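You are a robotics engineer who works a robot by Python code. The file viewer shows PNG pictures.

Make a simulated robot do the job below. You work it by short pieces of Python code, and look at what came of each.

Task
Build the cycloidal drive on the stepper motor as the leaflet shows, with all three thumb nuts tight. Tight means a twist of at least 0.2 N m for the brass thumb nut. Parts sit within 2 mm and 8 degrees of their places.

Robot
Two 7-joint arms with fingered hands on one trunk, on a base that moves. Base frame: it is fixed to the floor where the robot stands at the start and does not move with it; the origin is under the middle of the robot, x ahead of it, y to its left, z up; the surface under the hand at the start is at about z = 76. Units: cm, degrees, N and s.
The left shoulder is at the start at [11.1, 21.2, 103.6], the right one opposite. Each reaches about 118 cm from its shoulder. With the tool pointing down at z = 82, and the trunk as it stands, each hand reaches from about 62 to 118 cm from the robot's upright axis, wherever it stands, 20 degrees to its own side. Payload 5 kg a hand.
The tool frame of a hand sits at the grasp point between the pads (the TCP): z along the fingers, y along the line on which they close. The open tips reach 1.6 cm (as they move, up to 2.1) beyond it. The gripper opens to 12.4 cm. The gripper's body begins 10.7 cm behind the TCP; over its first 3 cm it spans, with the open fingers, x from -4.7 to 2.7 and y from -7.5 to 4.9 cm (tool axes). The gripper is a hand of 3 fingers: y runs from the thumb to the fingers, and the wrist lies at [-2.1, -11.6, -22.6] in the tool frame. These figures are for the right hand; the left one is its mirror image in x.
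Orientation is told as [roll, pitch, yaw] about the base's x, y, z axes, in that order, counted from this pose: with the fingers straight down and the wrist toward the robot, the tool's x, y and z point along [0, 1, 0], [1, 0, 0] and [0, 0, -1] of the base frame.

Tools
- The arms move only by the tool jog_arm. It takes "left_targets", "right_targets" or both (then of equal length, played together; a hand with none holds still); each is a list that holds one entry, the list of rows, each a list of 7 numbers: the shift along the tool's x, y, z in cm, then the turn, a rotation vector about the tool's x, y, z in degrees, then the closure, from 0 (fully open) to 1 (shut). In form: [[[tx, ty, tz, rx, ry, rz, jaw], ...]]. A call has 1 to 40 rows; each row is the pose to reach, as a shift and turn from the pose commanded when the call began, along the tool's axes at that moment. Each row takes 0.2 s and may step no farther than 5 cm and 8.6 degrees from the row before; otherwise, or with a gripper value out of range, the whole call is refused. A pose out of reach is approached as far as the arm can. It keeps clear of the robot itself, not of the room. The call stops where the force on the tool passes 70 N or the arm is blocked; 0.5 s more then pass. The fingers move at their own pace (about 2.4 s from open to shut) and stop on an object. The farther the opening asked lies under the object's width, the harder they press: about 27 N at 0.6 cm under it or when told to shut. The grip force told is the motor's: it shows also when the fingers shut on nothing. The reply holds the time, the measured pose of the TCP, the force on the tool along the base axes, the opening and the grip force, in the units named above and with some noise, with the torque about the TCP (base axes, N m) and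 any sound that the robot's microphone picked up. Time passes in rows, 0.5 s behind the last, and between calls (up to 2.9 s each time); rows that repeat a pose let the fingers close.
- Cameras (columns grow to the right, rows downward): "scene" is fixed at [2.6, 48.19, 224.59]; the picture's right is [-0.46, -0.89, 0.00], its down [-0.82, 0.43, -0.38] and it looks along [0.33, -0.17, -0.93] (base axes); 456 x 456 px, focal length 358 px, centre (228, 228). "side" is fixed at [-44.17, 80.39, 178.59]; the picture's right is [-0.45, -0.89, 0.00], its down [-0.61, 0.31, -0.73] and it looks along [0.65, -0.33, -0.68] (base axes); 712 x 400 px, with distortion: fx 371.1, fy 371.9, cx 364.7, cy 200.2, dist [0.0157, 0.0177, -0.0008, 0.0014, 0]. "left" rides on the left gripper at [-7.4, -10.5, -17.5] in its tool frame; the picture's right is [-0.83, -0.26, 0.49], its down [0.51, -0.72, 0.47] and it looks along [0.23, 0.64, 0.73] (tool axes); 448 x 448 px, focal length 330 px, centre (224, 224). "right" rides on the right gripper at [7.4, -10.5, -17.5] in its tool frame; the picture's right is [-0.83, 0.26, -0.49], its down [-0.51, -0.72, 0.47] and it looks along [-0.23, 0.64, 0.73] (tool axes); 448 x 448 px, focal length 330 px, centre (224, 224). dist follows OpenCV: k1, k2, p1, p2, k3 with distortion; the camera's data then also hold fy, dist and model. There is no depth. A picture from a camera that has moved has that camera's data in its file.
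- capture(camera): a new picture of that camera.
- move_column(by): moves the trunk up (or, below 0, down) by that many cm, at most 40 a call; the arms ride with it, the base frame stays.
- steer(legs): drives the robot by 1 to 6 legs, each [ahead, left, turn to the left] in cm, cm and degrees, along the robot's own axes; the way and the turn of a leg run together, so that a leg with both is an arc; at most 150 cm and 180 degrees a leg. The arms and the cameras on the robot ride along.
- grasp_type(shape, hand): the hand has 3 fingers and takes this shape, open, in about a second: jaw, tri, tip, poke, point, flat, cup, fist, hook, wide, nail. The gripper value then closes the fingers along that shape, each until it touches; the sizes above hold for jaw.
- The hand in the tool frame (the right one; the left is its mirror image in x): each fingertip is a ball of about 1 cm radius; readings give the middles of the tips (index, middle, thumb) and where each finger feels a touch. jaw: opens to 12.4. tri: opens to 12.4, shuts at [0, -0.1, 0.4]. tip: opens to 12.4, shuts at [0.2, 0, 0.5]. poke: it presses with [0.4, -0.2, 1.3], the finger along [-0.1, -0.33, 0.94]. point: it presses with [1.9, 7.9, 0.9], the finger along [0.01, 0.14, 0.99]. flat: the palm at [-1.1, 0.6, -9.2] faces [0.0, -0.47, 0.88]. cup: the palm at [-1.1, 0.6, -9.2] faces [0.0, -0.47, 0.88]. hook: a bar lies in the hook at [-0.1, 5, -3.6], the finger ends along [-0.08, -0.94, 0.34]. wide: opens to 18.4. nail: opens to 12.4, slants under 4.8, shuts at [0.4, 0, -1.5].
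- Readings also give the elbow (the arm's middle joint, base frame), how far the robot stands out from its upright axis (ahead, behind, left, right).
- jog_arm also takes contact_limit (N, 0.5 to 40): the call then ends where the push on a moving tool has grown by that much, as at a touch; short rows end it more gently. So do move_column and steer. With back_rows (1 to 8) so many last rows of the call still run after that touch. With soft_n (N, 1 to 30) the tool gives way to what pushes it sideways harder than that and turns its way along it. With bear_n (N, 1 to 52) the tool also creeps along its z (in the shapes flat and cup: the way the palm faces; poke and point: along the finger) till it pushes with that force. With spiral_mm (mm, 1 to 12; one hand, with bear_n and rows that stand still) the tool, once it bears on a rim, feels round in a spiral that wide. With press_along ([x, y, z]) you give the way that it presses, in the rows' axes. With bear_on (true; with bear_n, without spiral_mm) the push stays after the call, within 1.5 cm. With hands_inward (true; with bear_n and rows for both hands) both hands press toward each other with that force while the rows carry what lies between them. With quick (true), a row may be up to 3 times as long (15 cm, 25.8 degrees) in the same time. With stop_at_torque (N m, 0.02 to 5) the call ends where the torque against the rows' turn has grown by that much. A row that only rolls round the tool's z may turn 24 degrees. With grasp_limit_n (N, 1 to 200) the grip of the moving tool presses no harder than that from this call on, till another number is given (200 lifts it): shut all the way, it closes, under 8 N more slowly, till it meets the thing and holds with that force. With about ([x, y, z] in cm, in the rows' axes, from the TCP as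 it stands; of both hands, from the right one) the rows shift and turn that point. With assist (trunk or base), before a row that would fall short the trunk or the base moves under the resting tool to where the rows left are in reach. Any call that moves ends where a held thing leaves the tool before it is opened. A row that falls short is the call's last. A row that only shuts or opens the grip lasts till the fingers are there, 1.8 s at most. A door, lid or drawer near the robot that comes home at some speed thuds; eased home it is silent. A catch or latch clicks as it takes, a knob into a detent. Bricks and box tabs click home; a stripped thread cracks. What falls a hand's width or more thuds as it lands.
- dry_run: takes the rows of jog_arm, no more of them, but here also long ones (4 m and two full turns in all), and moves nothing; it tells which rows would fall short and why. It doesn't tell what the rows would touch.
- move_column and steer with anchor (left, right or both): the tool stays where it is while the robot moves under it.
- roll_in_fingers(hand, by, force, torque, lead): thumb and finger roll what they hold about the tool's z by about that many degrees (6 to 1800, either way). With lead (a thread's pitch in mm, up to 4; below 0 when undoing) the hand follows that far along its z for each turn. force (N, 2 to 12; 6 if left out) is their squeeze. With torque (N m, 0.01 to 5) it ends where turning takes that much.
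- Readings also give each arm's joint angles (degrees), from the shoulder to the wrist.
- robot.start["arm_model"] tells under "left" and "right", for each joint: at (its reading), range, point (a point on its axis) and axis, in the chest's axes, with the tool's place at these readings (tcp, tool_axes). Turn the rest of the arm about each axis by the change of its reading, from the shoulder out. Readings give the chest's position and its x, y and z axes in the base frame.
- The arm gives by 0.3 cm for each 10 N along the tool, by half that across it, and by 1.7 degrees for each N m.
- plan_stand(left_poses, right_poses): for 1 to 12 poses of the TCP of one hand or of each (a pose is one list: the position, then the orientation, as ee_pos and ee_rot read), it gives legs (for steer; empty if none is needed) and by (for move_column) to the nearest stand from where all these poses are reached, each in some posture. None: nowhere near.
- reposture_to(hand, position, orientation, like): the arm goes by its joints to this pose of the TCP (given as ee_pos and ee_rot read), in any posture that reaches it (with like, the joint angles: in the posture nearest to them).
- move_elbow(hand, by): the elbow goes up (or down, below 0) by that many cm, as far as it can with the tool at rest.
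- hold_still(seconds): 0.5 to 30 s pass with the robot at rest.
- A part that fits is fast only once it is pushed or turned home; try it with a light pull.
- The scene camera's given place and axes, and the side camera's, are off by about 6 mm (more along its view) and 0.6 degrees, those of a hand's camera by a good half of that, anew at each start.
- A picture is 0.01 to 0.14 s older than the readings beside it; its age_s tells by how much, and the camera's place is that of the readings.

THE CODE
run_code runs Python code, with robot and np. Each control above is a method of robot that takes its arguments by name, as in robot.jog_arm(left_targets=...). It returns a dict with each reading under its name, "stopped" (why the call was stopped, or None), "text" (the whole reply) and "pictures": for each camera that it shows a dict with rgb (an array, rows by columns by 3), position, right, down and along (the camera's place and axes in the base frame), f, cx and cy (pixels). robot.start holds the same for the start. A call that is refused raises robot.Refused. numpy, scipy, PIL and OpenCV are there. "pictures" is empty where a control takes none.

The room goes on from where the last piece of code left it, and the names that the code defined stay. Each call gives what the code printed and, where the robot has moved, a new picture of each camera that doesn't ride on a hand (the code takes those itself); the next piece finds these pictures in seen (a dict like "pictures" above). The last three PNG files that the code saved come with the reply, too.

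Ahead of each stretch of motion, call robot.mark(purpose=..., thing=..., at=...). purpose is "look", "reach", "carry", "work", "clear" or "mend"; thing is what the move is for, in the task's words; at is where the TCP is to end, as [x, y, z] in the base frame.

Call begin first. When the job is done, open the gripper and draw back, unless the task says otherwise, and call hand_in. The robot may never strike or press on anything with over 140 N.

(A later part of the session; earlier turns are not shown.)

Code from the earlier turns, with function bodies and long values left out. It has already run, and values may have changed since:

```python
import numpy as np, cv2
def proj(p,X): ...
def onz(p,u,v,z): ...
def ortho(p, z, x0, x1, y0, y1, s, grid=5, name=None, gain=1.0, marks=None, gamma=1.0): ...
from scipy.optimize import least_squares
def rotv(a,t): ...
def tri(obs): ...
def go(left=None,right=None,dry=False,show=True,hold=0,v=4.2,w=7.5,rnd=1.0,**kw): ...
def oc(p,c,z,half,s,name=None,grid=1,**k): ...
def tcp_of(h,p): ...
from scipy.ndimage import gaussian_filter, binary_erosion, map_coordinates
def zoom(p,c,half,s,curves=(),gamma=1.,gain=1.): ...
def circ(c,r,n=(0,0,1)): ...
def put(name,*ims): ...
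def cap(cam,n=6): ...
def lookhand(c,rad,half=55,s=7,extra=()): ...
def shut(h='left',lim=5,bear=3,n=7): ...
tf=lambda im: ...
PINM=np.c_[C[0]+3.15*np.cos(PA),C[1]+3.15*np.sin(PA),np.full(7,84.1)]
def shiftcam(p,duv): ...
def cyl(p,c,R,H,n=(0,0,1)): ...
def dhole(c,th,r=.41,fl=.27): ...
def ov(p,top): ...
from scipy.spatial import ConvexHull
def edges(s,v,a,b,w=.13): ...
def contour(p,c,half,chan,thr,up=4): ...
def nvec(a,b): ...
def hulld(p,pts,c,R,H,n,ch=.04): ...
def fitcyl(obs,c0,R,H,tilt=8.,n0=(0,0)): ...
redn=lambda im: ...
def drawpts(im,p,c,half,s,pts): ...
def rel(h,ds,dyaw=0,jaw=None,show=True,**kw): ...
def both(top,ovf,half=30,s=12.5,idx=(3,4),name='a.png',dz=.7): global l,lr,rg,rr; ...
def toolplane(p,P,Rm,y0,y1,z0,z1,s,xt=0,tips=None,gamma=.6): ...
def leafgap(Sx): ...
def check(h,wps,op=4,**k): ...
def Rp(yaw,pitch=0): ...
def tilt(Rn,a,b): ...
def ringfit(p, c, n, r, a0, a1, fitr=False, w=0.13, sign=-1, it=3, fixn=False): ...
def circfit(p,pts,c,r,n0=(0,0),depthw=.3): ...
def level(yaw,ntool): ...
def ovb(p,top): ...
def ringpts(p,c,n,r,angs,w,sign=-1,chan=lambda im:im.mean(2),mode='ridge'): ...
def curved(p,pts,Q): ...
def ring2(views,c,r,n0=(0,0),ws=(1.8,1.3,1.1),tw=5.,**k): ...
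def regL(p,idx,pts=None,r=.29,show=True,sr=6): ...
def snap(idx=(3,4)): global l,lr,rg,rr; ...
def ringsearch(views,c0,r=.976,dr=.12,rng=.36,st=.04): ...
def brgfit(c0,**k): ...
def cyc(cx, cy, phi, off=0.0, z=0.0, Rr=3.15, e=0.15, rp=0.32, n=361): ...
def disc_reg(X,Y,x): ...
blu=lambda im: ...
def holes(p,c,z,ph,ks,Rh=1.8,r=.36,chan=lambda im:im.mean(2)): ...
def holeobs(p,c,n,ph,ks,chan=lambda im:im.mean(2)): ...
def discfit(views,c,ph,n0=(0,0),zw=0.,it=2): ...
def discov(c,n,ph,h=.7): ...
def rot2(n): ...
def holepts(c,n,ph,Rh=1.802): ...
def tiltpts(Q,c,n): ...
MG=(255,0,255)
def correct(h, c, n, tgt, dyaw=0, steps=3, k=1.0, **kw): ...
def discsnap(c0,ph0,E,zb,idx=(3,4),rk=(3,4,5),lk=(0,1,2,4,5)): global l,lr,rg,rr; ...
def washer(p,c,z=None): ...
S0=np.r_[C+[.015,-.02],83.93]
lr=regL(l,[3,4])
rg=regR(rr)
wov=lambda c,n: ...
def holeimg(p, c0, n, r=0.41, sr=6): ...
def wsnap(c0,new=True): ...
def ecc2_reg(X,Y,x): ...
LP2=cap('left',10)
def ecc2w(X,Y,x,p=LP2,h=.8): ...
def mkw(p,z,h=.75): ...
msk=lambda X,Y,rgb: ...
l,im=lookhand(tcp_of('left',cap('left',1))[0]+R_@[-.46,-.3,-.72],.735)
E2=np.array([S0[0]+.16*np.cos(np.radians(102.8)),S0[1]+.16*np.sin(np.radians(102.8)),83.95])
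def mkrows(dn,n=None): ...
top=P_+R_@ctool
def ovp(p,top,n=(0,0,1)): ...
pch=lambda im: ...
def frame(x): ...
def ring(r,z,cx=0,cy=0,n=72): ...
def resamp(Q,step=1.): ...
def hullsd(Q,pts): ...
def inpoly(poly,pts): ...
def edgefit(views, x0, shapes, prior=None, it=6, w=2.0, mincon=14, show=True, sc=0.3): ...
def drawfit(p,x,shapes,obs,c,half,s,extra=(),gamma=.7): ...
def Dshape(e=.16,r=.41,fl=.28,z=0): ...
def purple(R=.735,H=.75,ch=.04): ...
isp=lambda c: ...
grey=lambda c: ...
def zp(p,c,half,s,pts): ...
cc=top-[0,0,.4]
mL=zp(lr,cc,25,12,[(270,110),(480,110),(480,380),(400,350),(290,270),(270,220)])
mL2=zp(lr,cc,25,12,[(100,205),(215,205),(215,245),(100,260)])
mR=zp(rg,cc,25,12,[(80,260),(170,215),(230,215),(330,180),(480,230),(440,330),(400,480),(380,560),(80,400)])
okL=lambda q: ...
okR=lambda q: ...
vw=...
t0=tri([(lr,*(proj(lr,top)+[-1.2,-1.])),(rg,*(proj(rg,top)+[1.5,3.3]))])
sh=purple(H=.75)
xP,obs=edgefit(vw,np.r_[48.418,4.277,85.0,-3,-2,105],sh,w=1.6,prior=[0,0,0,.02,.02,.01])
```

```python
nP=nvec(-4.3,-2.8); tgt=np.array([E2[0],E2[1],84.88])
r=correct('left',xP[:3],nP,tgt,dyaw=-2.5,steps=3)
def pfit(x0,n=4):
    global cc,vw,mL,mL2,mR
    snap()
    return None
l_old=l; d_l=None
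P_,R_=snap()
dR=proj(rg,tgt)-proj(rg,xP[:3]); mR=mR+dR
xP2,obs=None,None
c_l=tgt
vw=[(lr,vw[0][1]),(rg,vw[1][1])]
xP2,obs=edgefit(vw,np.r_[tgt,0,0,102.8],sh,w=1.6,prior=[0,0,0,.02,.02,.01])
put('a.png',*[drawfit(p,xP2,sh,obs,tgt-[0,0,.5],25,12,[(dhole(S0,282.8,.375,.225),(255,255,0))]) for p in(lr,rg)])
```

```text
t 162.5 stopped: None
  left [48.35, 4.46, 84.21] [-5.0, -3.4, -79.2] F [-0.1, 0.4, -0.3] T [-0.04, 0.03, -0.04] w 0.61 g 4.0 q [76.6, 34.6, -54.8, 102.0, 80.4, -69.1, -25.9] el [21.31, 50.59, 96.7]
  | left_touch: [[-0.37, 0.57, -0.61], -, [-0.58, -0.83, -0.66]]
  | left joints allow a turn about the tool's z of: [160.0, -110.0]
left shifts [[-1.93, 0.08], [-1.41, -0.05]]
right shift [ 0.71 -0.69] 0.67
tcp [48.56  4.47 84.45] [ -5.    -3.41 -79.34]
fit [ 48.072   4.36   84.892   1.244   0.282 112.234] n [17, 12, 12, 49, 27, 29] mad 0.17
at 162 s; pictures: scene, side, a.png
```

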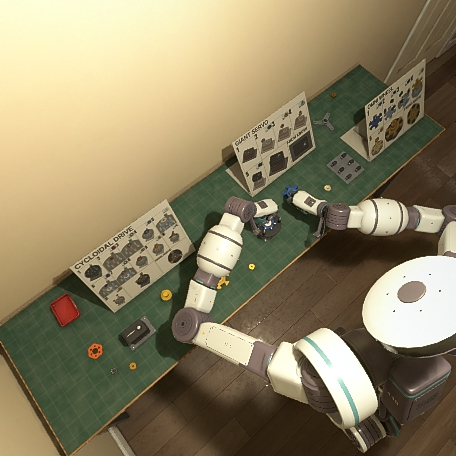

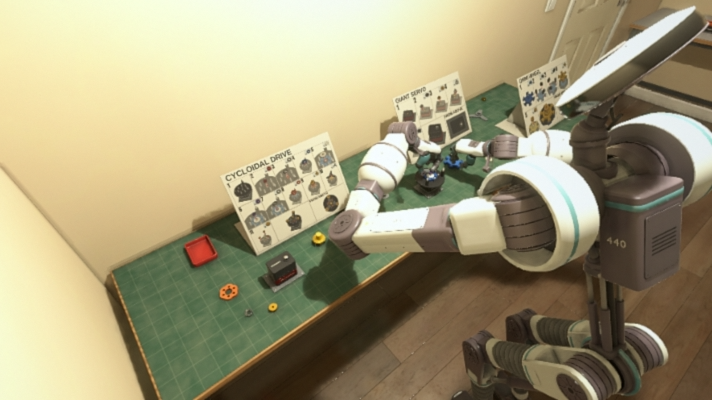

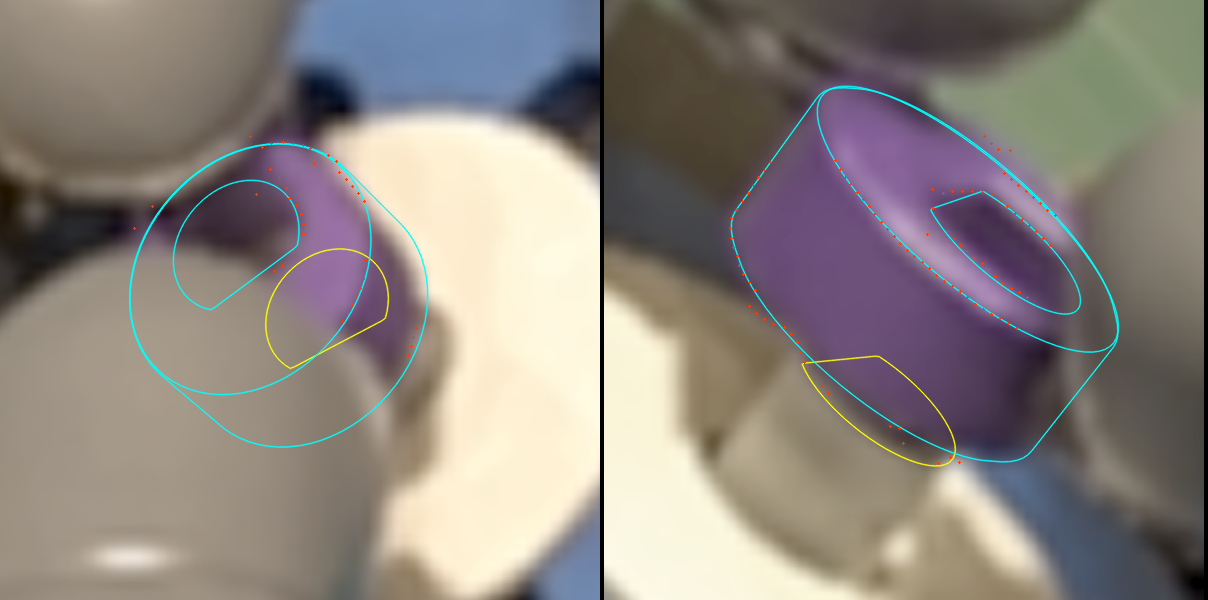

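```python
put('b.png',*[zoom(p,np.array([228,288.]),25,12,[],gamma=.7) for p in(l_old,l)])
for dy in(-.1,-.2,-.3):
    t0=xP2[:3]+(xP2[:3]-rg['position'])/np.linalg.norm(xP2[:3]-rg['position'])*dy
    xq,obs=edgefit(vw,np.r_[t0,-3,0,102.8],sh,w=1.6,prior=[0,0,0,.02,.02,.01])
put('a.png',*[drawfit(p,xq,sh,obs,tgt-[0,0,.5],25,12,[(dhole(S0,282.8,.375,.225),(255,255,0))]) for p in(lr,rg)])
put('c.png',*[zoom(p,tgt-[0,0,.5],80,4,[(circ(T,.32),MG) for T in PINM],gamma=.7) for p in(lr,rg)])
```

```text
fit [ 48.072   4.36   84.892   1.241   0.283 112.242] n [17, 12, 12, 49, 27, 29] mad 0.17
fit [ 48.07    4.359  84.894   1.256   0.275 113.441] n [17, 12, 13, 48, 27, 28] mad 0.16
fit [ 48.023   4.319  84.917   1.63    0.23  121.432] n [12, 9, 12, 49, 27, 28] mad 0.14
at 162 s; pictures: b.png, a.png, c.png
```

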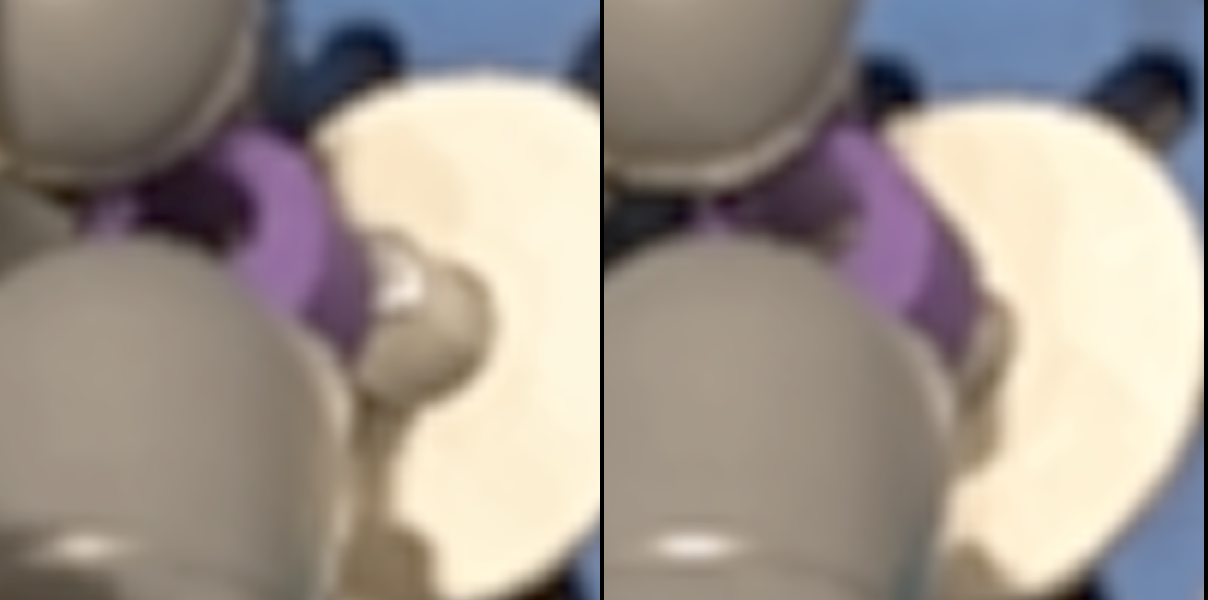

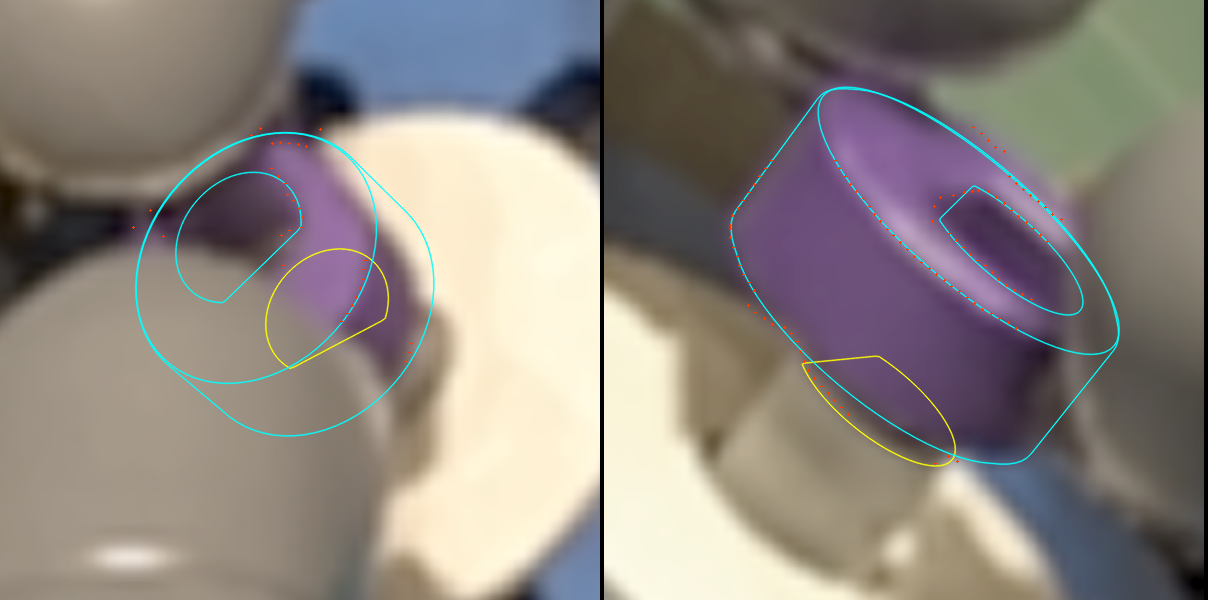

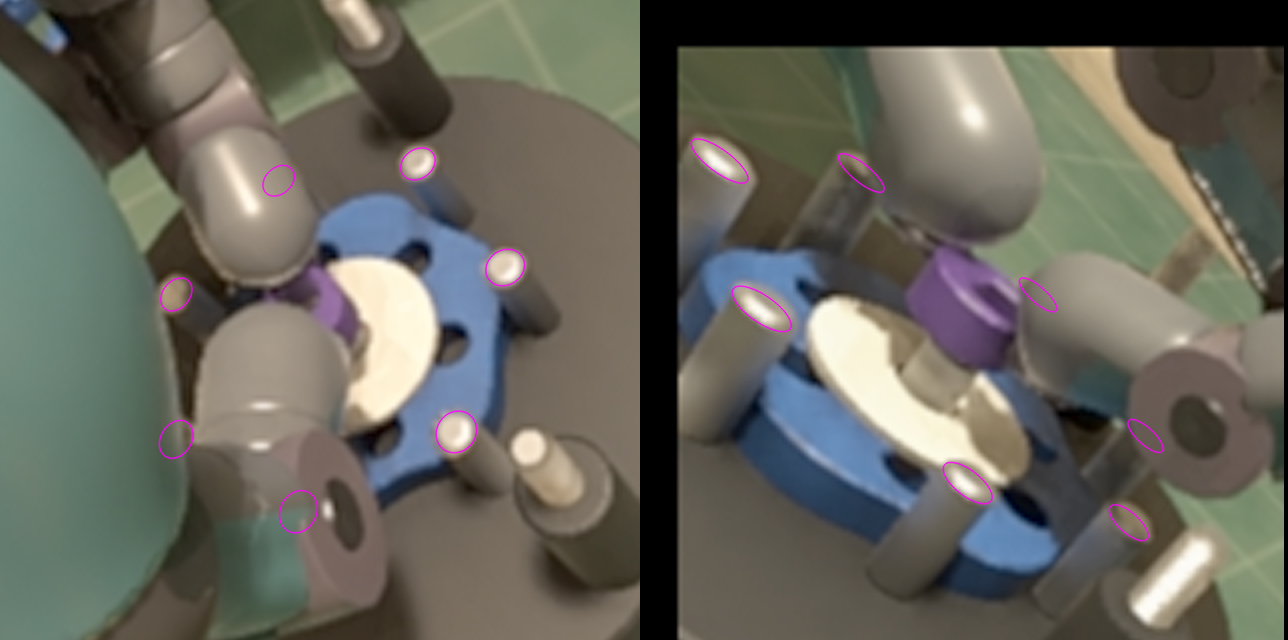

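```python
lo=regL(l_old,(3,4)); uvL=proj(lo,xP[:3]); print(uvL, proj(lr,xP2[:3]))
lr=regL(l,(3,4,5))
t=tri([(lr,*(uvL+[0,-.3])),(rg,*proj(rg,xP2[:3]))]); print(t,proj(lr,t)-uvL,proj(rg,t)-proj(rg,xP2[:3]))
xq=np.r_[t,0,0,102]
put('a.png',*[drawfit(p,xq,sh,[],tgt-[0,0,.5],25,12,[(dhole(S0,282.8,.375,.225),(255,255,0)),(dhole(S0-[0,0,.75],282.8,.375,.225),(255,255,0))]) for p in(lr,rg)])
print(E2)
```

```text
left shifts [[-0.14, 0.65], [0.7, 0.46]]
[219.6543562  284.02008665] [220.2334581  284.14965639]
left shifts [[-1.93, 0.08], [-1.41, -0.05], [-9.09, 5.58]]
[48.06951235  4.34244234 84.90922116] [ 0.22561711 -0.16714693] [0.33475807 0.02009334]
[47.99955224  4.3460239  83.95      ]
at 162 s; pictures: a.png
```

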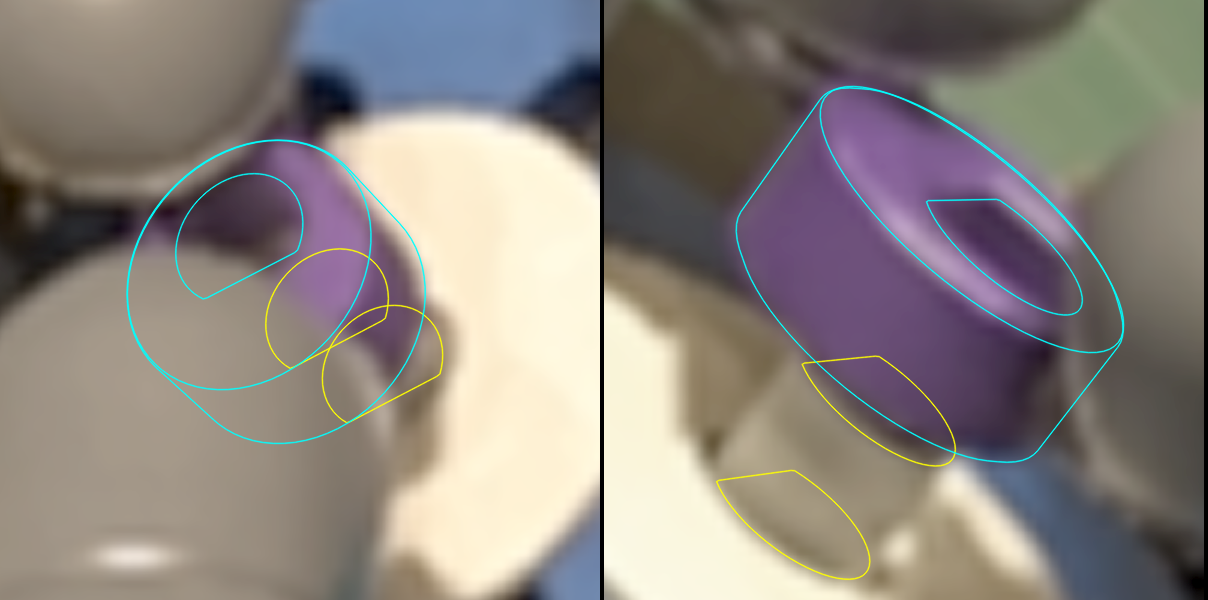

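```python
r=rel('left',[[-.08,0,-.05],[-.08,0,-.2],[-.08,0,-.35],[-.08,0,-.45],[-.08,0,-.45]],contact_limit=2.5)
P_,R_=snap()
tg2=np.r_[E2[:2],84.45]; mR=mR+proj(rg,tg2)-proj(rg,tgt)
vw=[(lr,vw[0][1]),(rg,vw[1][1])]
xq,obs=edgefit(vw[1:],np.r_[tg2,0,0,102.8],sh,w=1.6,prior=[1,3,1,.02,.02,.01])
print(tri([(lr,*(uvL+[0,-.3])),(rg,*proj(rg,xq[:3]))]))
put('a.png',*[drawfit(p,xq,sh,obs,tg2-[0,0,.5],25,12,[(dhole(S0,282.8,.375,.225),(255,255,0)),(dhole(S0-[0,0,.75],282.8,.375,.225),(255,255,0))]) for p in(lr,rg)])
```

```text
t 163.6 stopped: None
  left [48.46, 4.61, 83.91] [-5.1, -3.3, -79.2] F [0.2, -1.5, 0.0] T [0.02, 0.0, 0.04] w 0.59 g 4.2 q [76.3, 34.6, -54.8, 101.8, 80.3, -68.9, -26.1] el [21.5, 50.81, 97.11]
  | left_touch: [[-0.51, 0.63, -0.63], -, [-0.57, -0.76, -0.63]]
  | left joints allow a turn about the tool's z of: [160.0, -110.0]
left shifts [[-0.34, -1.07], [0.18, -0.94]]
right shift [ 0.54 -0.98] 0.63
tcp [48.42  4.4  83.86] [ -5.09  -3.35 -79.25]
fit [48.05   4.423 84.411  2.659  1.056 90.03 ] n [58, 28, 33] mad 0.12
[48.00529886  4.38061687 84.44829417]
at 164 s; pictures: scene, side, a.png
```

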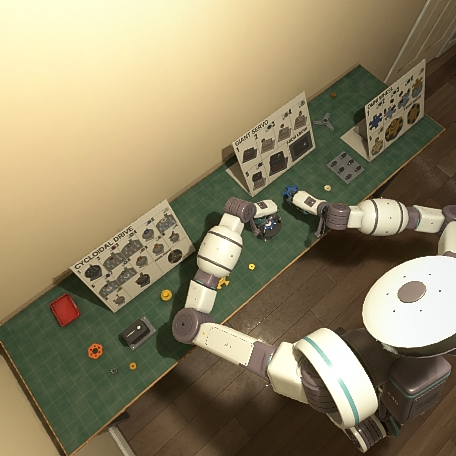

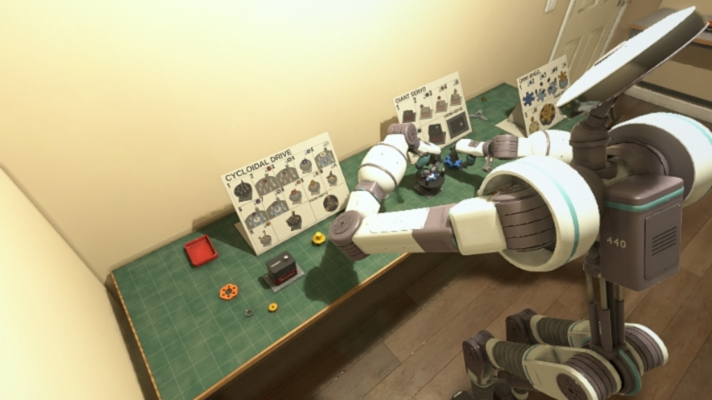

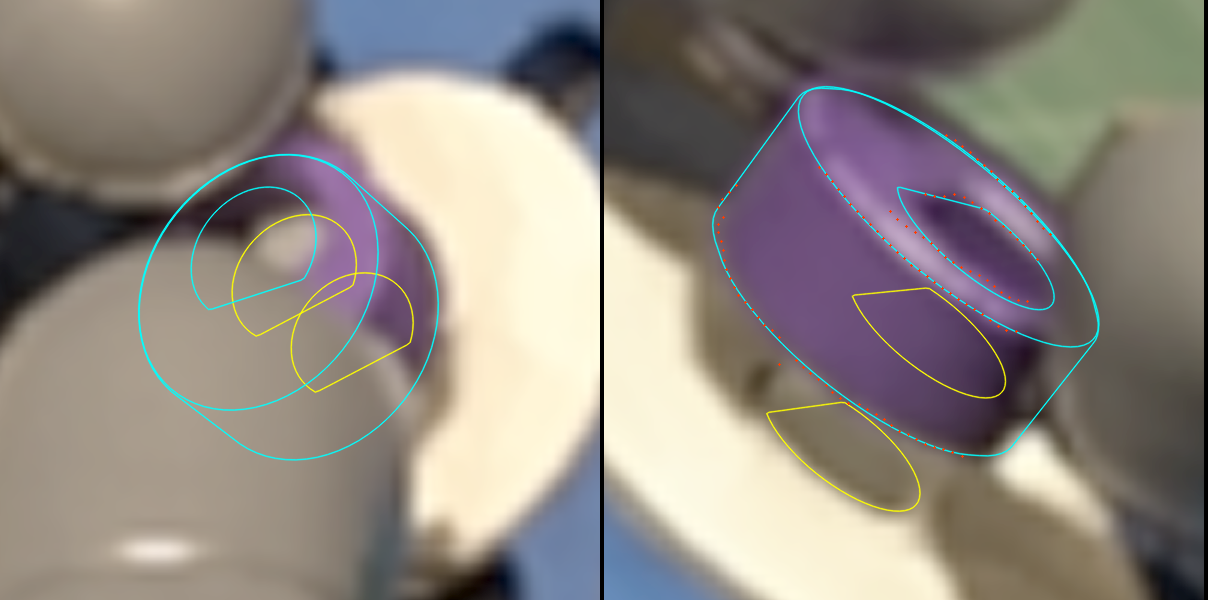

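```python
r=rel('left',[[0,-.02,-.15],[0,-.03,-.28],[0,-.03,-.38],[0,-.03,-.38]],contact_limit=2.5)
P_,R_=snap()
tg3=np.r_[E2[:2],84.1]; mR=mR+proj(rg,tg3)-proj(rg,tg2)
vw=[(lr,vw[0][1]),(rg,vw[1][1])]
xq,obs=edgefit(vw[1:],np.r_[tg3,0,0,102.8],sh,w=1.6,prior=[5,5,1,.02,.02,.1])
put('a.png',*[drawfit(p,xq,sh,obs,tg3-[0,0,.5],40,8,[(dhole(S0,282.8,.375,.225),(255,255,0))]) for p in(lr,rg)])
```

```text
t 164.6 stopped: None
  left [48.41, 4.56, 83.62] [-5.1, -3.3, -79.2] F [0.5, -0.9, 1.3] T [0.02, 0.01, 0.01] w 0.59 g 3.7 q [76.1, 34.6, -54.9, 101.7, 80.1, -68.8, -26.3] el [21.52, 50.51, 96.94]
  | left_touch: [[-0.62, 0.67, -0.59], -, [-0.35, -1.15, -0.7]]
  | left joints allow a turn about the tool's z of: [160.0, -110.0]
left shifts [[-0.93, -1.29], [-0.42, -1.17]]
right shift [ 0.71 -0.55] 0.59
tcp [48.44  4.42 83.64] [ -5.07  -3.27 -79.27]
fit [47.994  4.371 84.147  1.993 -0.595 93.511] n [39, 27, 28] mad 0.13
at 165 s; pictures: scene, side, a.png
```

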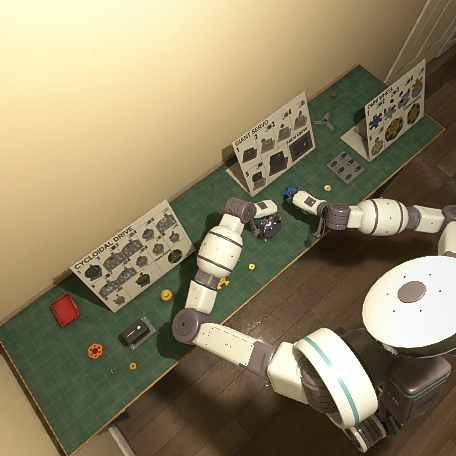

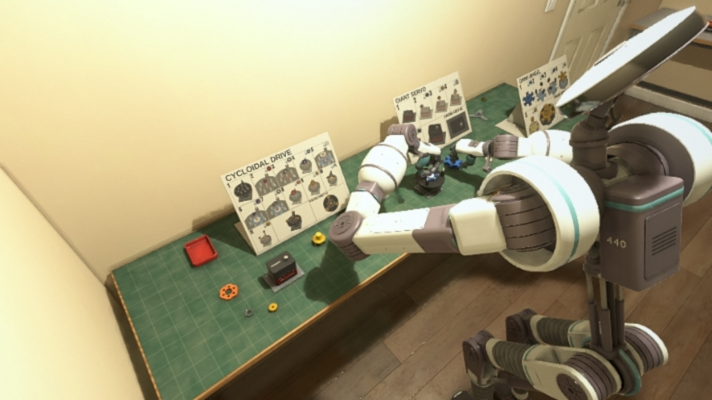

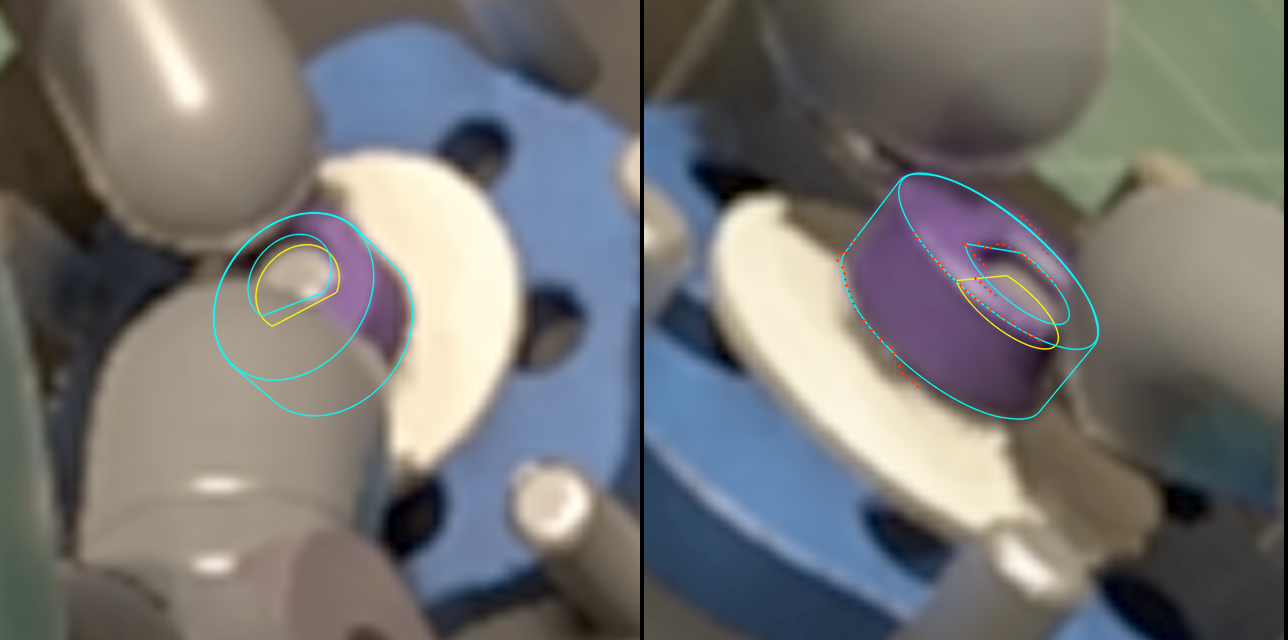

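```python
robot.mark(purpose='clear',thing='purple eccentric',at=[48.4,4.5,87.5])
r=rel('left',[[0,0,0],[0,0,.05],[0,0,.15],[0,0,.3],[0,0,.9],[0,0,2.2],[0,.2,3.8]],jaw=[.9,.88,.87,.86,.84,.78,.72])
P_,R_=snap((3,4,5))
tg4=np.r_[E2[:2],83.93]
vw2=[(p,[(0,lambda q,a,b:isp(a)&~isp(b)),(1,lambda q,a,b:isp(a)&isp(b))]) for p in(lr,rg)]
xq,obs=edgefit(vw2,np.r_[tg4,0,0,102.8],sh,w=1.6,prior=[0,0,0,.2,.2,.1])
put('a.png',*[drawfit(p,xq,sh,obs,tg4-[0,0,.5],40,8,[(dhole(S0,282.8,.375,.225),(255,255,0))]) for p in(lr,rg)])
```

```text
t 167.3 stopped: None
  left [48.43, 4.74, 87.4] [-5.0, -3.3, -79.2] F [0.1, -1.2, 0.4] T [-0.01, -0.04, -0.03] w 3.43 g 0.0 q [78.3, 34.9, -53.6, 103.4, 81.4, -71.2, -24.0] el [22.47, 51.06, 98.48]
  | left joints allow a turn about the tool's z of: [160.0, -170.0]
left shifts [[0.46, -0.98], [0.85, -0.65], [0.98, -1.0]]
right shift [ 0.87 -0.97] 0.78
tcp [48.38  4.54 87.34] [ -5.04  -3.32 -79.22]
fit [ 47.982   4.365  83.998  -2.223  -1.578 102.629] n [48, 19, 79, 32] mad 0.13
at 167 s; pictures: scene, side, a.png
```

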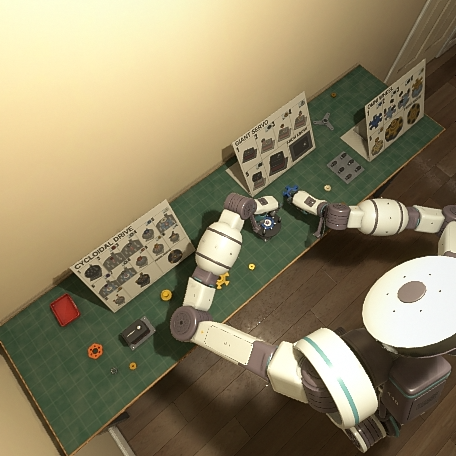

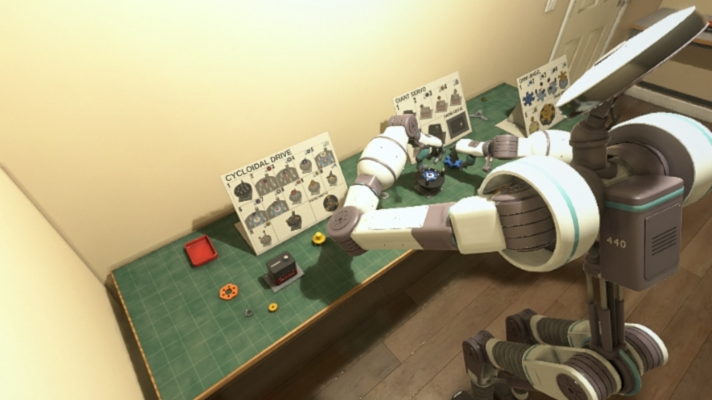

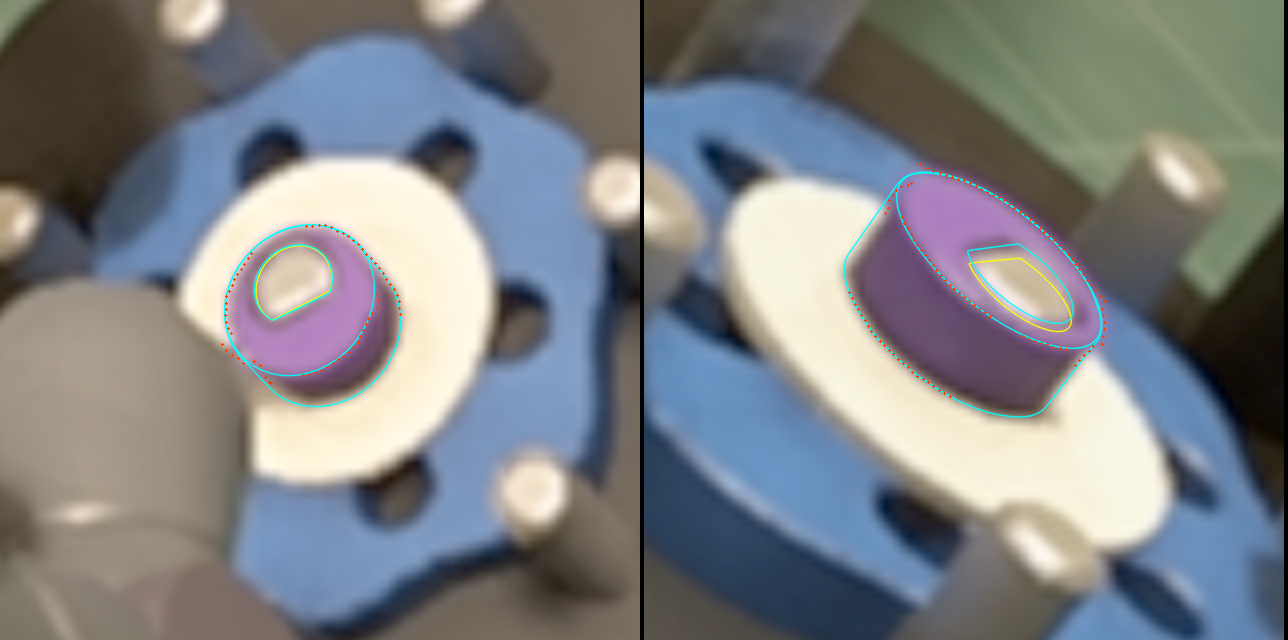

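```python
E2=np.array([47.99,4.355,83.98])
b0=onz(LP2,414,242,76.75); print(b0)
c,n,r_,e,pts=ringfit(LP2,b0,[0,0,1],.976,0,360,fixn=True,fitr=True); print(c,r_,e)
B2=onz(LP2,*proj(LP2,c),76.75); print(B2)
o0=onz(LP2,365,126,76.7); print(o0)
put('a.png',oc(LP2,B2[:2],76.75,3,70),oc(LP2,o0[:2],76.7,4,55))
sc_=cap('scene',6); put('b.png',ortho(sc_,76,10,55,45,105,12))
```

```text
[24.13050802 85.45479595 76.75      ]
[24.13585121 85.46005725 76.75304257] 0.954770529093998 0.0031876909859534473
[24.13730175 85.46028411 76.75      ]
[34.37003765 89.28022824 76.7       ]
at 167 s; pictures: a.png, b.png
```

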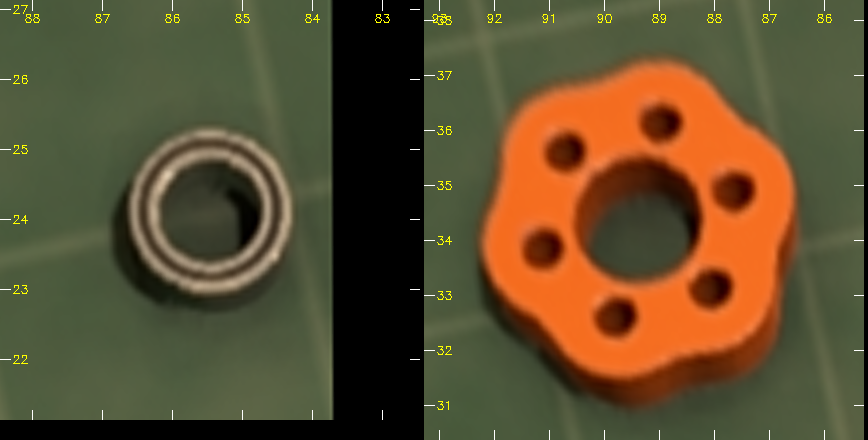

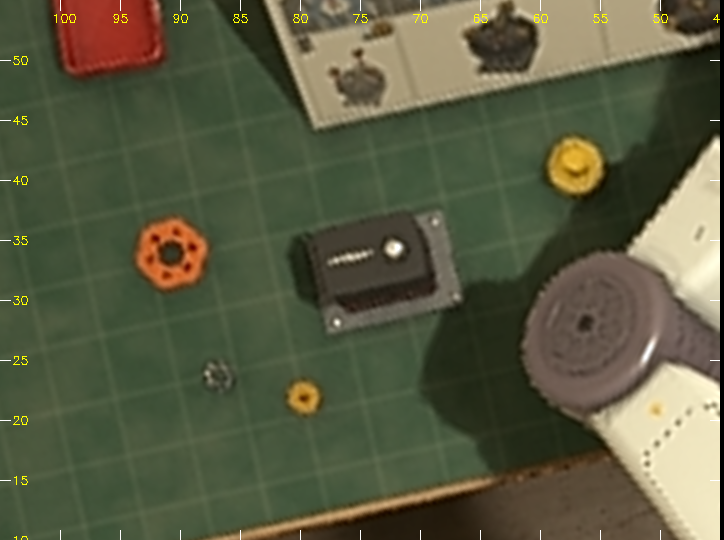

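```python
Rk=Rp(10,-2); Pk=B2-Rk@np.array([-.42,-.1,0]); Pk[2]=76.05
wps=[((46,10,89.5),Rp(-70,-2),.72),((33,38,90),Rp(-35,-2),.72),((23.5,70,89),Rp(0,-2),.72),(Pk+[-.3,-1.5,6.5],Rk,.72),(Pk+[0,0,1.7],Rk,.72,2.2)]
check('left',wps,op=3.5)
robot.mark(purpose='reach',thing='bearing 2',at=Pk.round(1).tolist())
r=go(left=wps)
LB=cap('left',8); P_,R_=tcp_of('left',LB)
c,n,r_,e,pts=ringfit(LB,B2,[0,0,1],.96,-150,60,fixn=True,fitr=True,w=.25); cB=onz(LB,*proj(LB,c),76.75); print(cB,r_,e,R_.T@(cB-P_))
l,im=lookhand(cB,1.17); put('a.png',im,LB['rgb'])
```

```text
rows 26 leaflet gap 16.5 other hand 6.5
t 173.0 stopped: None
  left [24.16, 85.96, 77.62] [-0.1, -2.0, 9.9] F [-0.4, 0.4, 0.0] T [0.0, 0.04, 0.03] w 3.51 g 0.1 q [22.6, 111.7, -60.0, 94.4, 70.5, 15.1, 40.9] el [-7.05, 71.55, 137.14]
  | left joints allow a turn about the tool's z of: [260.0, 0.0]
[23.9931815  85.55141303 76.75      ] 0.9078399787778099 0.09522579610644333 [-0.34216082 -0.1884547   0.86114265]
tcp [24.09 85.92 77.62] [-0.17 -1.95  9.97] tips [[-0.42, 2.73, -1.49], [1.34, -0.46, -5.77], [-0.23, -2.76, -1.59]] thing in tool [-0.34 -0.19  0.86]
at 173 s; pictures: scene, side, a.png
```

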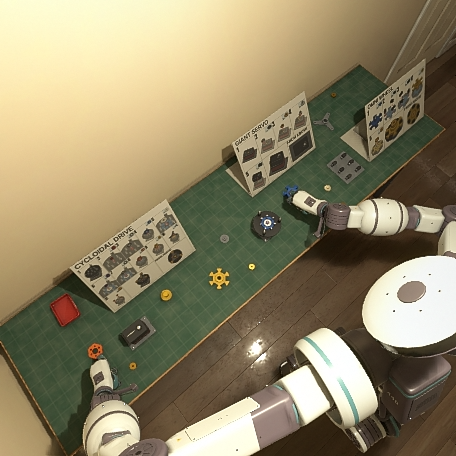

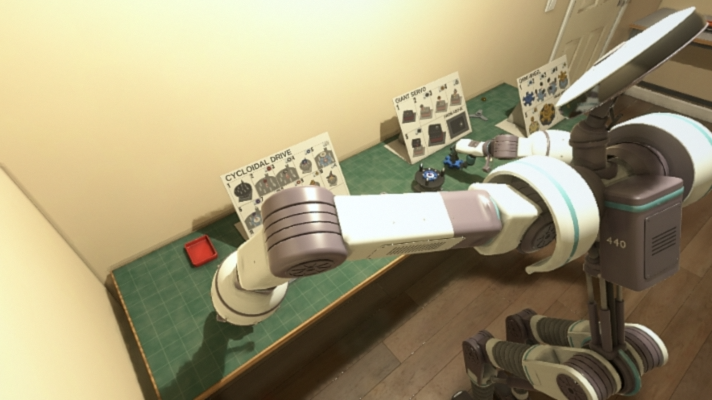

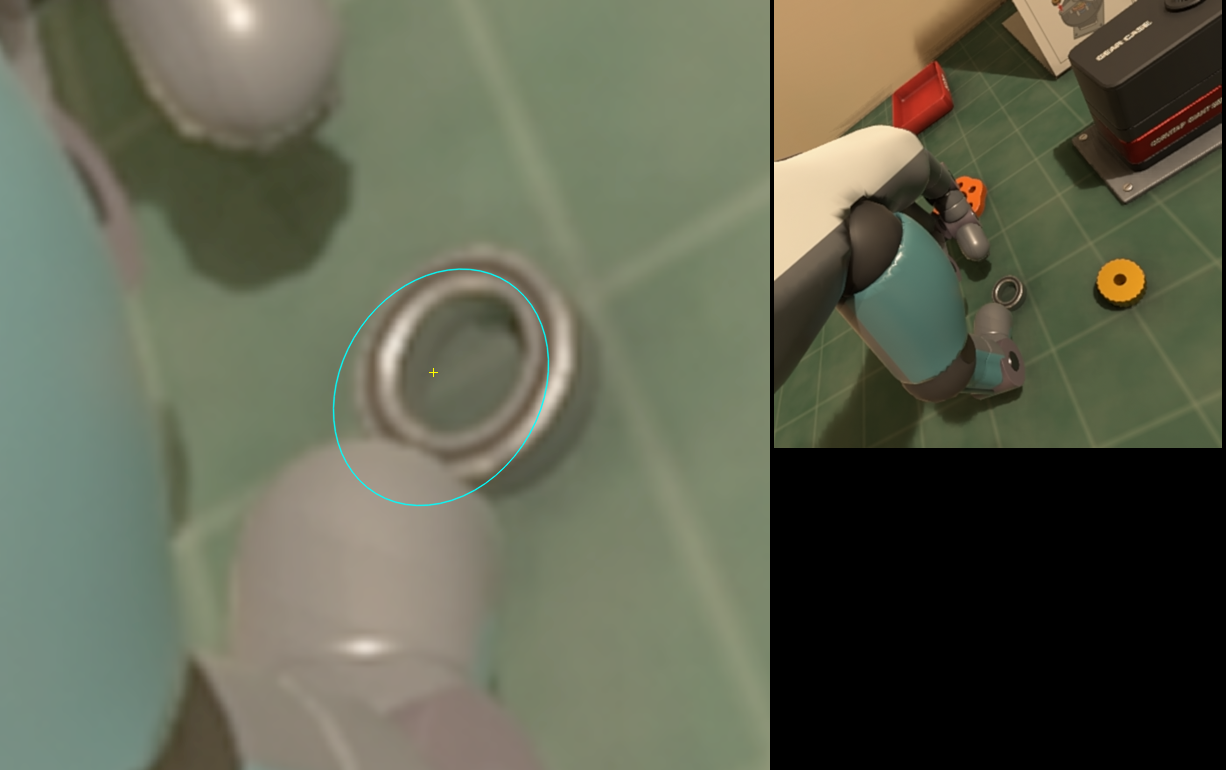

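```python
c,n,r_,e,pts=ringfit(LB,onz(LB,233.7,292,76.75),[0,0,1],.96,-130,130,fixn=True,fitr=True); cB=onz(LB,*proj(LB,c),76.75); print(cB,r_,e,R_.T@(cB-P_))
l,im=lookhand(cB,1.17,half=40,s=6); put('a.png',im,zoom(LB,(347,282),40,6,gamma=.7),oc(LB,onz(LB,346,279,77.2)[:2],77.2,2.4,100))
print(onz(LB,346,279,77.2))
```

```text
[24.18836765 85.32700439 76.75      ] 0.948929179619928 0.006442831418904884 [-0.59695751 -0.03515745  0.86709882]
tcp [24.09 85.92 77.62] [-0.17 -1.95  9.97] tips [[-0.42, 2.73, -1.49], [1.34, -0.46, -5.77], [-0.23, -2.76, -1.59]] thing in tool [-0.6  -0.04  0.87]
[22.36887863 78.12944136 77.2       ]
at 173 s; pictures: a.png
```

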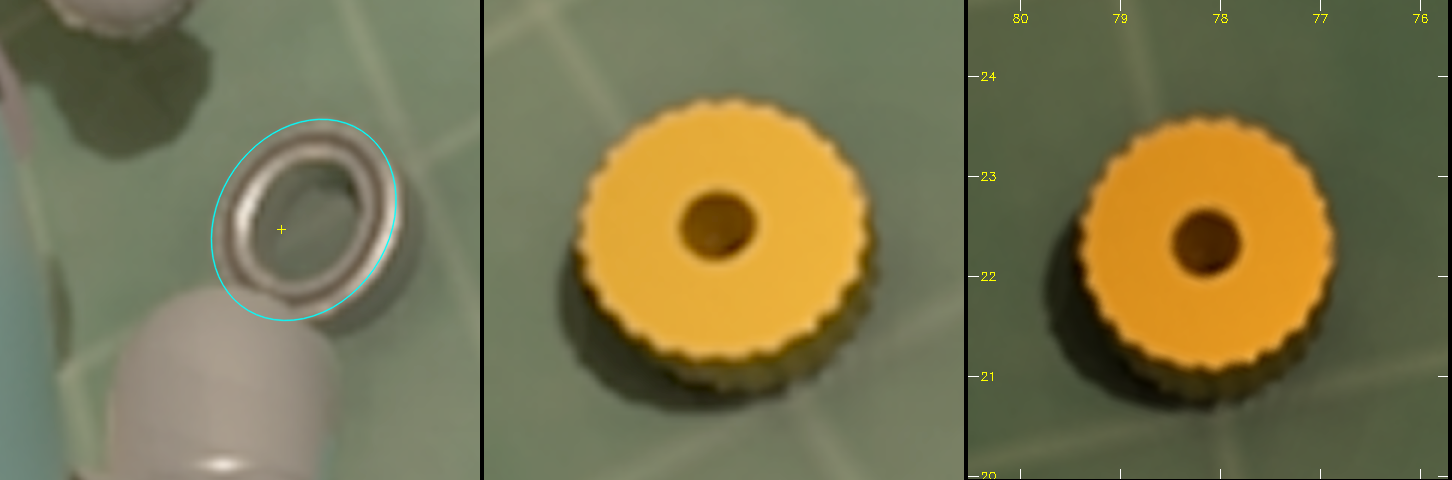

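```python
d=R_@np.array([-.22,.0,0]); d[2]=0
r=rel('left',[d*.7+[0,0,-.7],d+[0,0,-1.25],d+[0,0,-1.55]],contact_limit=5)
LB2=cap('left',6); P_,R_=tcp_of('left',LB2)
c,n,r_,e,pts=ringfit(LB2,cB,[0,0,1],.96,-100,100,fixn=True,fitr=True); cB2=onz(LB2,*proj(LB2,c),76.75); ct=R_.T@(cB2-P_); print(cB2,r_,e,ct)
l,im=lookhand(cB2,1.17,half=40,s=8); put('a.png',im)
```

```text
t 174.1 stopped: None
  left [24.3, 85.69, 76.07] [-0.1, -2.0, 9.9] F [0.1, -0.5, 0.8] T [0.01, 0.04, -0.01] w 3.51 g 0.0 q [23.7, 109.7, -60.2, 93.7, 71.2, 13.9, 38.9] el [-7.23, 72.35, 135.83]
  | left joints allow a turn about the tool's z of: [360.0, 0.0]
[24.12397474 85.36788751 76.75      ] 0.9498424661248176 0.006316001078874513 [-0.34090507 -0.12617633 -0.73057459]
tcp [24.21 85.73 76.02] [-0.01 -1.94 10.  ] tips [[-0.42, 2.73, -1.49], [1.34, -0.46, -5.77], [-0.23, -2.76, -1.59]] thing in tool [-0.34 -0.13 -0.73]
at 174 s; pictures: scene, side, a.png
```

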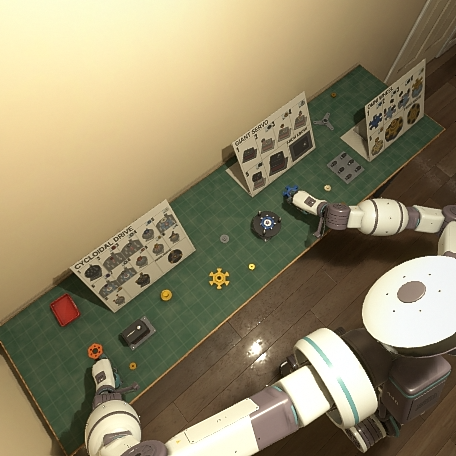

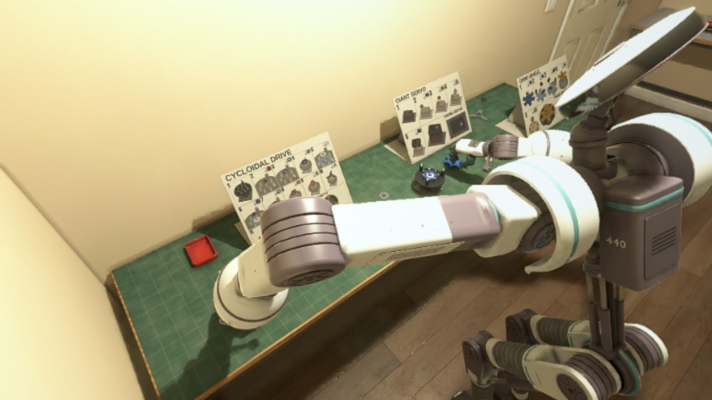

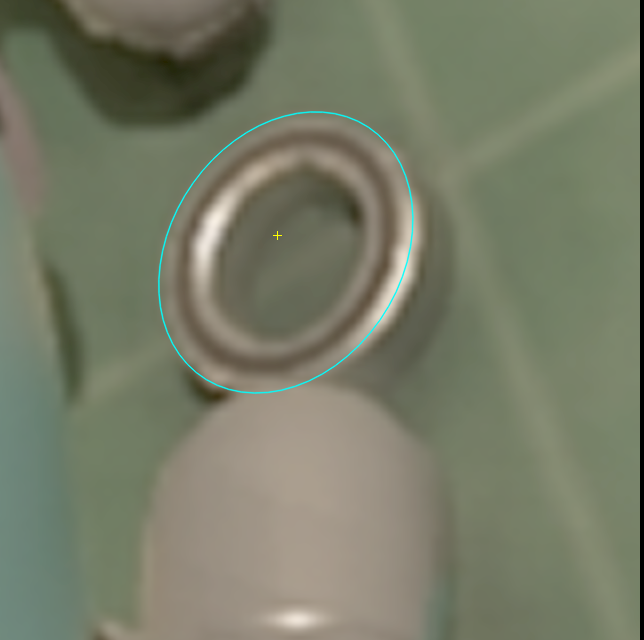

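```python
r=shut('left',4,0,7)
LB3=cap('left',6); P_,R_=tcp_of('left',LB3)
c,n,r_,e,pts=ringfit(LB3,cB2,[0,0,1],.95,0,360,fixn=True,fitr=True); cB3=onz(LB3,*proj(LB3,c),76.75); ct=R_.T@(cB3-P_); print(cB3,r_,e,ct)
l,im=lookhand(cB3,1.17,half=40,s=8); put('a.png',im)
```

```text
t 176.7 stopped: None
  left [24.29, 85.69, 76.12] [-0.1, -2.0, 9.9] F [0.2, -0.7, 0.1] T [-0.01, 0.03, 0.0] w 1.2 g 4.8 q [23.8, 109.7, -60.2, 93.8, 71.2, 13.9, 38.8] el [-7.23, 72.35, 135.83]
  | left_mean force: [0.09, -0.03, 0.38]
  | left_touch: [[-0.32, 0.76, -0.45], -, [-0.31, -1.49, -0.64]]
  | right_mean force: [0.18, -0.01, 0.1]
  | left joints allow a turn about the tool's z of: [360.0, 0.0]
[24.21204056 85.35112504 76.75      ] 0.9131992591833124 0.056104429290042564 [-0.37589293 -0.0325517  -0.6824085 ]
tcp [24.2  85.73 76.07] [ 0.03 -1.94 10.  ] tips [[-0.46, 1.38, -1.47], [1.29, -0.39, -6.59], [-0.37, -2.14, -1.6]] thing in tool [-0.38 -0.03 -0.68]
at 177 s; pictures: scene, side, a.png
```

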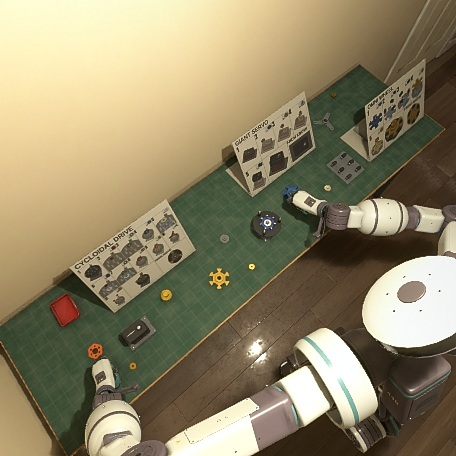

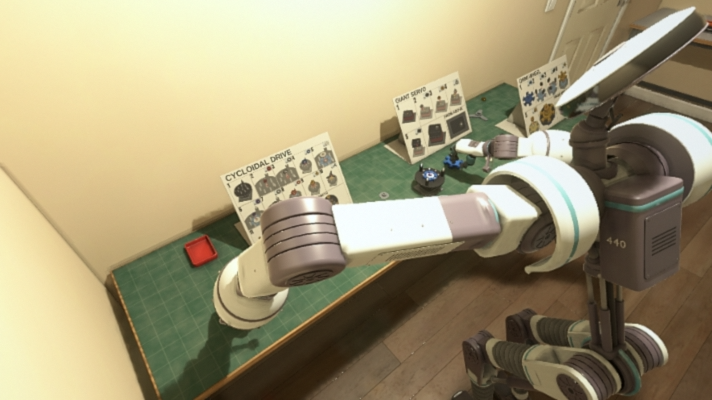

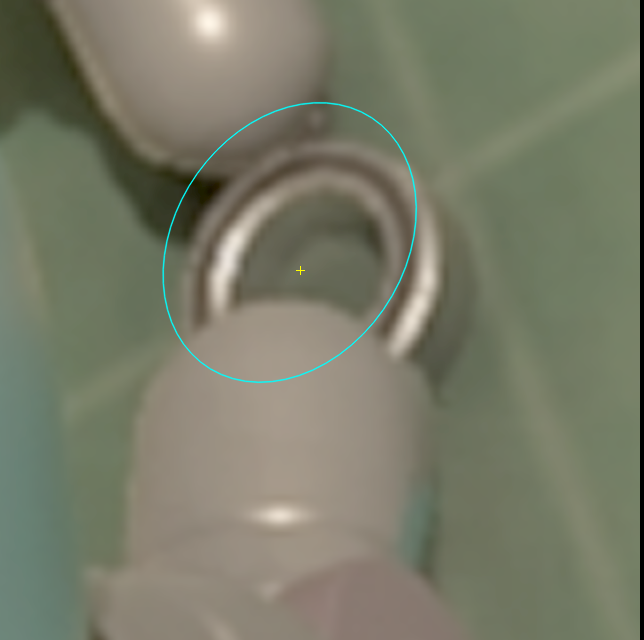

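```python
c,n,r_,e,pts=ringfit(LB3,P_+R_@[-.36,-.37,-.7],[0,0,1],.95,-95,95,fixn=True,fitr=True); cB3=onz(LB3,*proj(LB3,c),76.75); ctool=R_.T@(cB3-P_); print(ctool,r_,e)
ntool=R_.T@[0,0,1.]; Rf=level(-77,ntool); Pf=E2+[0,0,1.35]-Rf@ctool; print(Pf)
wps=[(P_+[0,0,1.2],R_,1,.8),(P_+[-.3,-1,7],level(5,ntool),1,2.8),((23.5,70,90),level(-10,ntool),1),((33,38,90.5),level(-45,ntool),1),((Pf[0]-1,Pf[1]+2,88.5),level(-75,ntool),1),((Pf[0],Pf[1],87.6),Rf,1,1.5),(Pf,Rf,1,1.5)]
check('left',wps,op=1.5)
robot.mark(purpose='carry',thing='bearing 2',at=(Pf-[0,0,1.1]).round(1).tolist())
r=go(left=wps)
P_,R_=snap(); top=P_+R_@ctool
def ovb(top,n=(0,0,1)): return cyl(lr,top,1.17,.75,n)[:2]+[circ(top,.96,n),(circ(E2,.735),(255,255,0))]+[(circ(T,.32),MG) for T in PINM]
put('a.png',*[zoom(p,top-[0,0,.7],45,7.5,[circ(top,1.17),circ(top-[0,0,.75],1.17),circ(top,.96),(circ(E2,.735),(255,255,0))]+[(circ(T,.32),MG) for T in PINM],gamma=.7) for p in(lr,rg)])
```

```text
[-0.41955204 -0.39581979 -0.694747  ] 0.9542707688272156 0.0056436163384842005
[48.49338645  4.04105573 84.64925651]
rows 31 leaflet gap 16.1 other hand 5.5
t 184.7 stopped: None
  left [48.41, 4.19, 84.83] [0.1, -2.1, -77.1] F [-0.2, -0.5, 0.4] T [0.0, 0.0, -0.02] w 1.2 g 4.5 q [-47.7, 146.8, 51.2, 106.0, -68.6, 19.4, 156.1] el [30.55, 49.51, 130.7]
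  | left_touch: [[-0.34, 0.76, -0.52], -, [-0.33, -1.55, -0.59]]
  | left joints allow a turn about the tool's z of: [40.0, 0.0]
left shifts [[-1.02, -0.02], [-0.55, 0.18]]
right shift [-0.69 -0.07] 0.69
tcp [48.58  4.07 84.91] [  0.15  -2.09 -77.09]
at 185 s; pictures: scene, side, a.png
```

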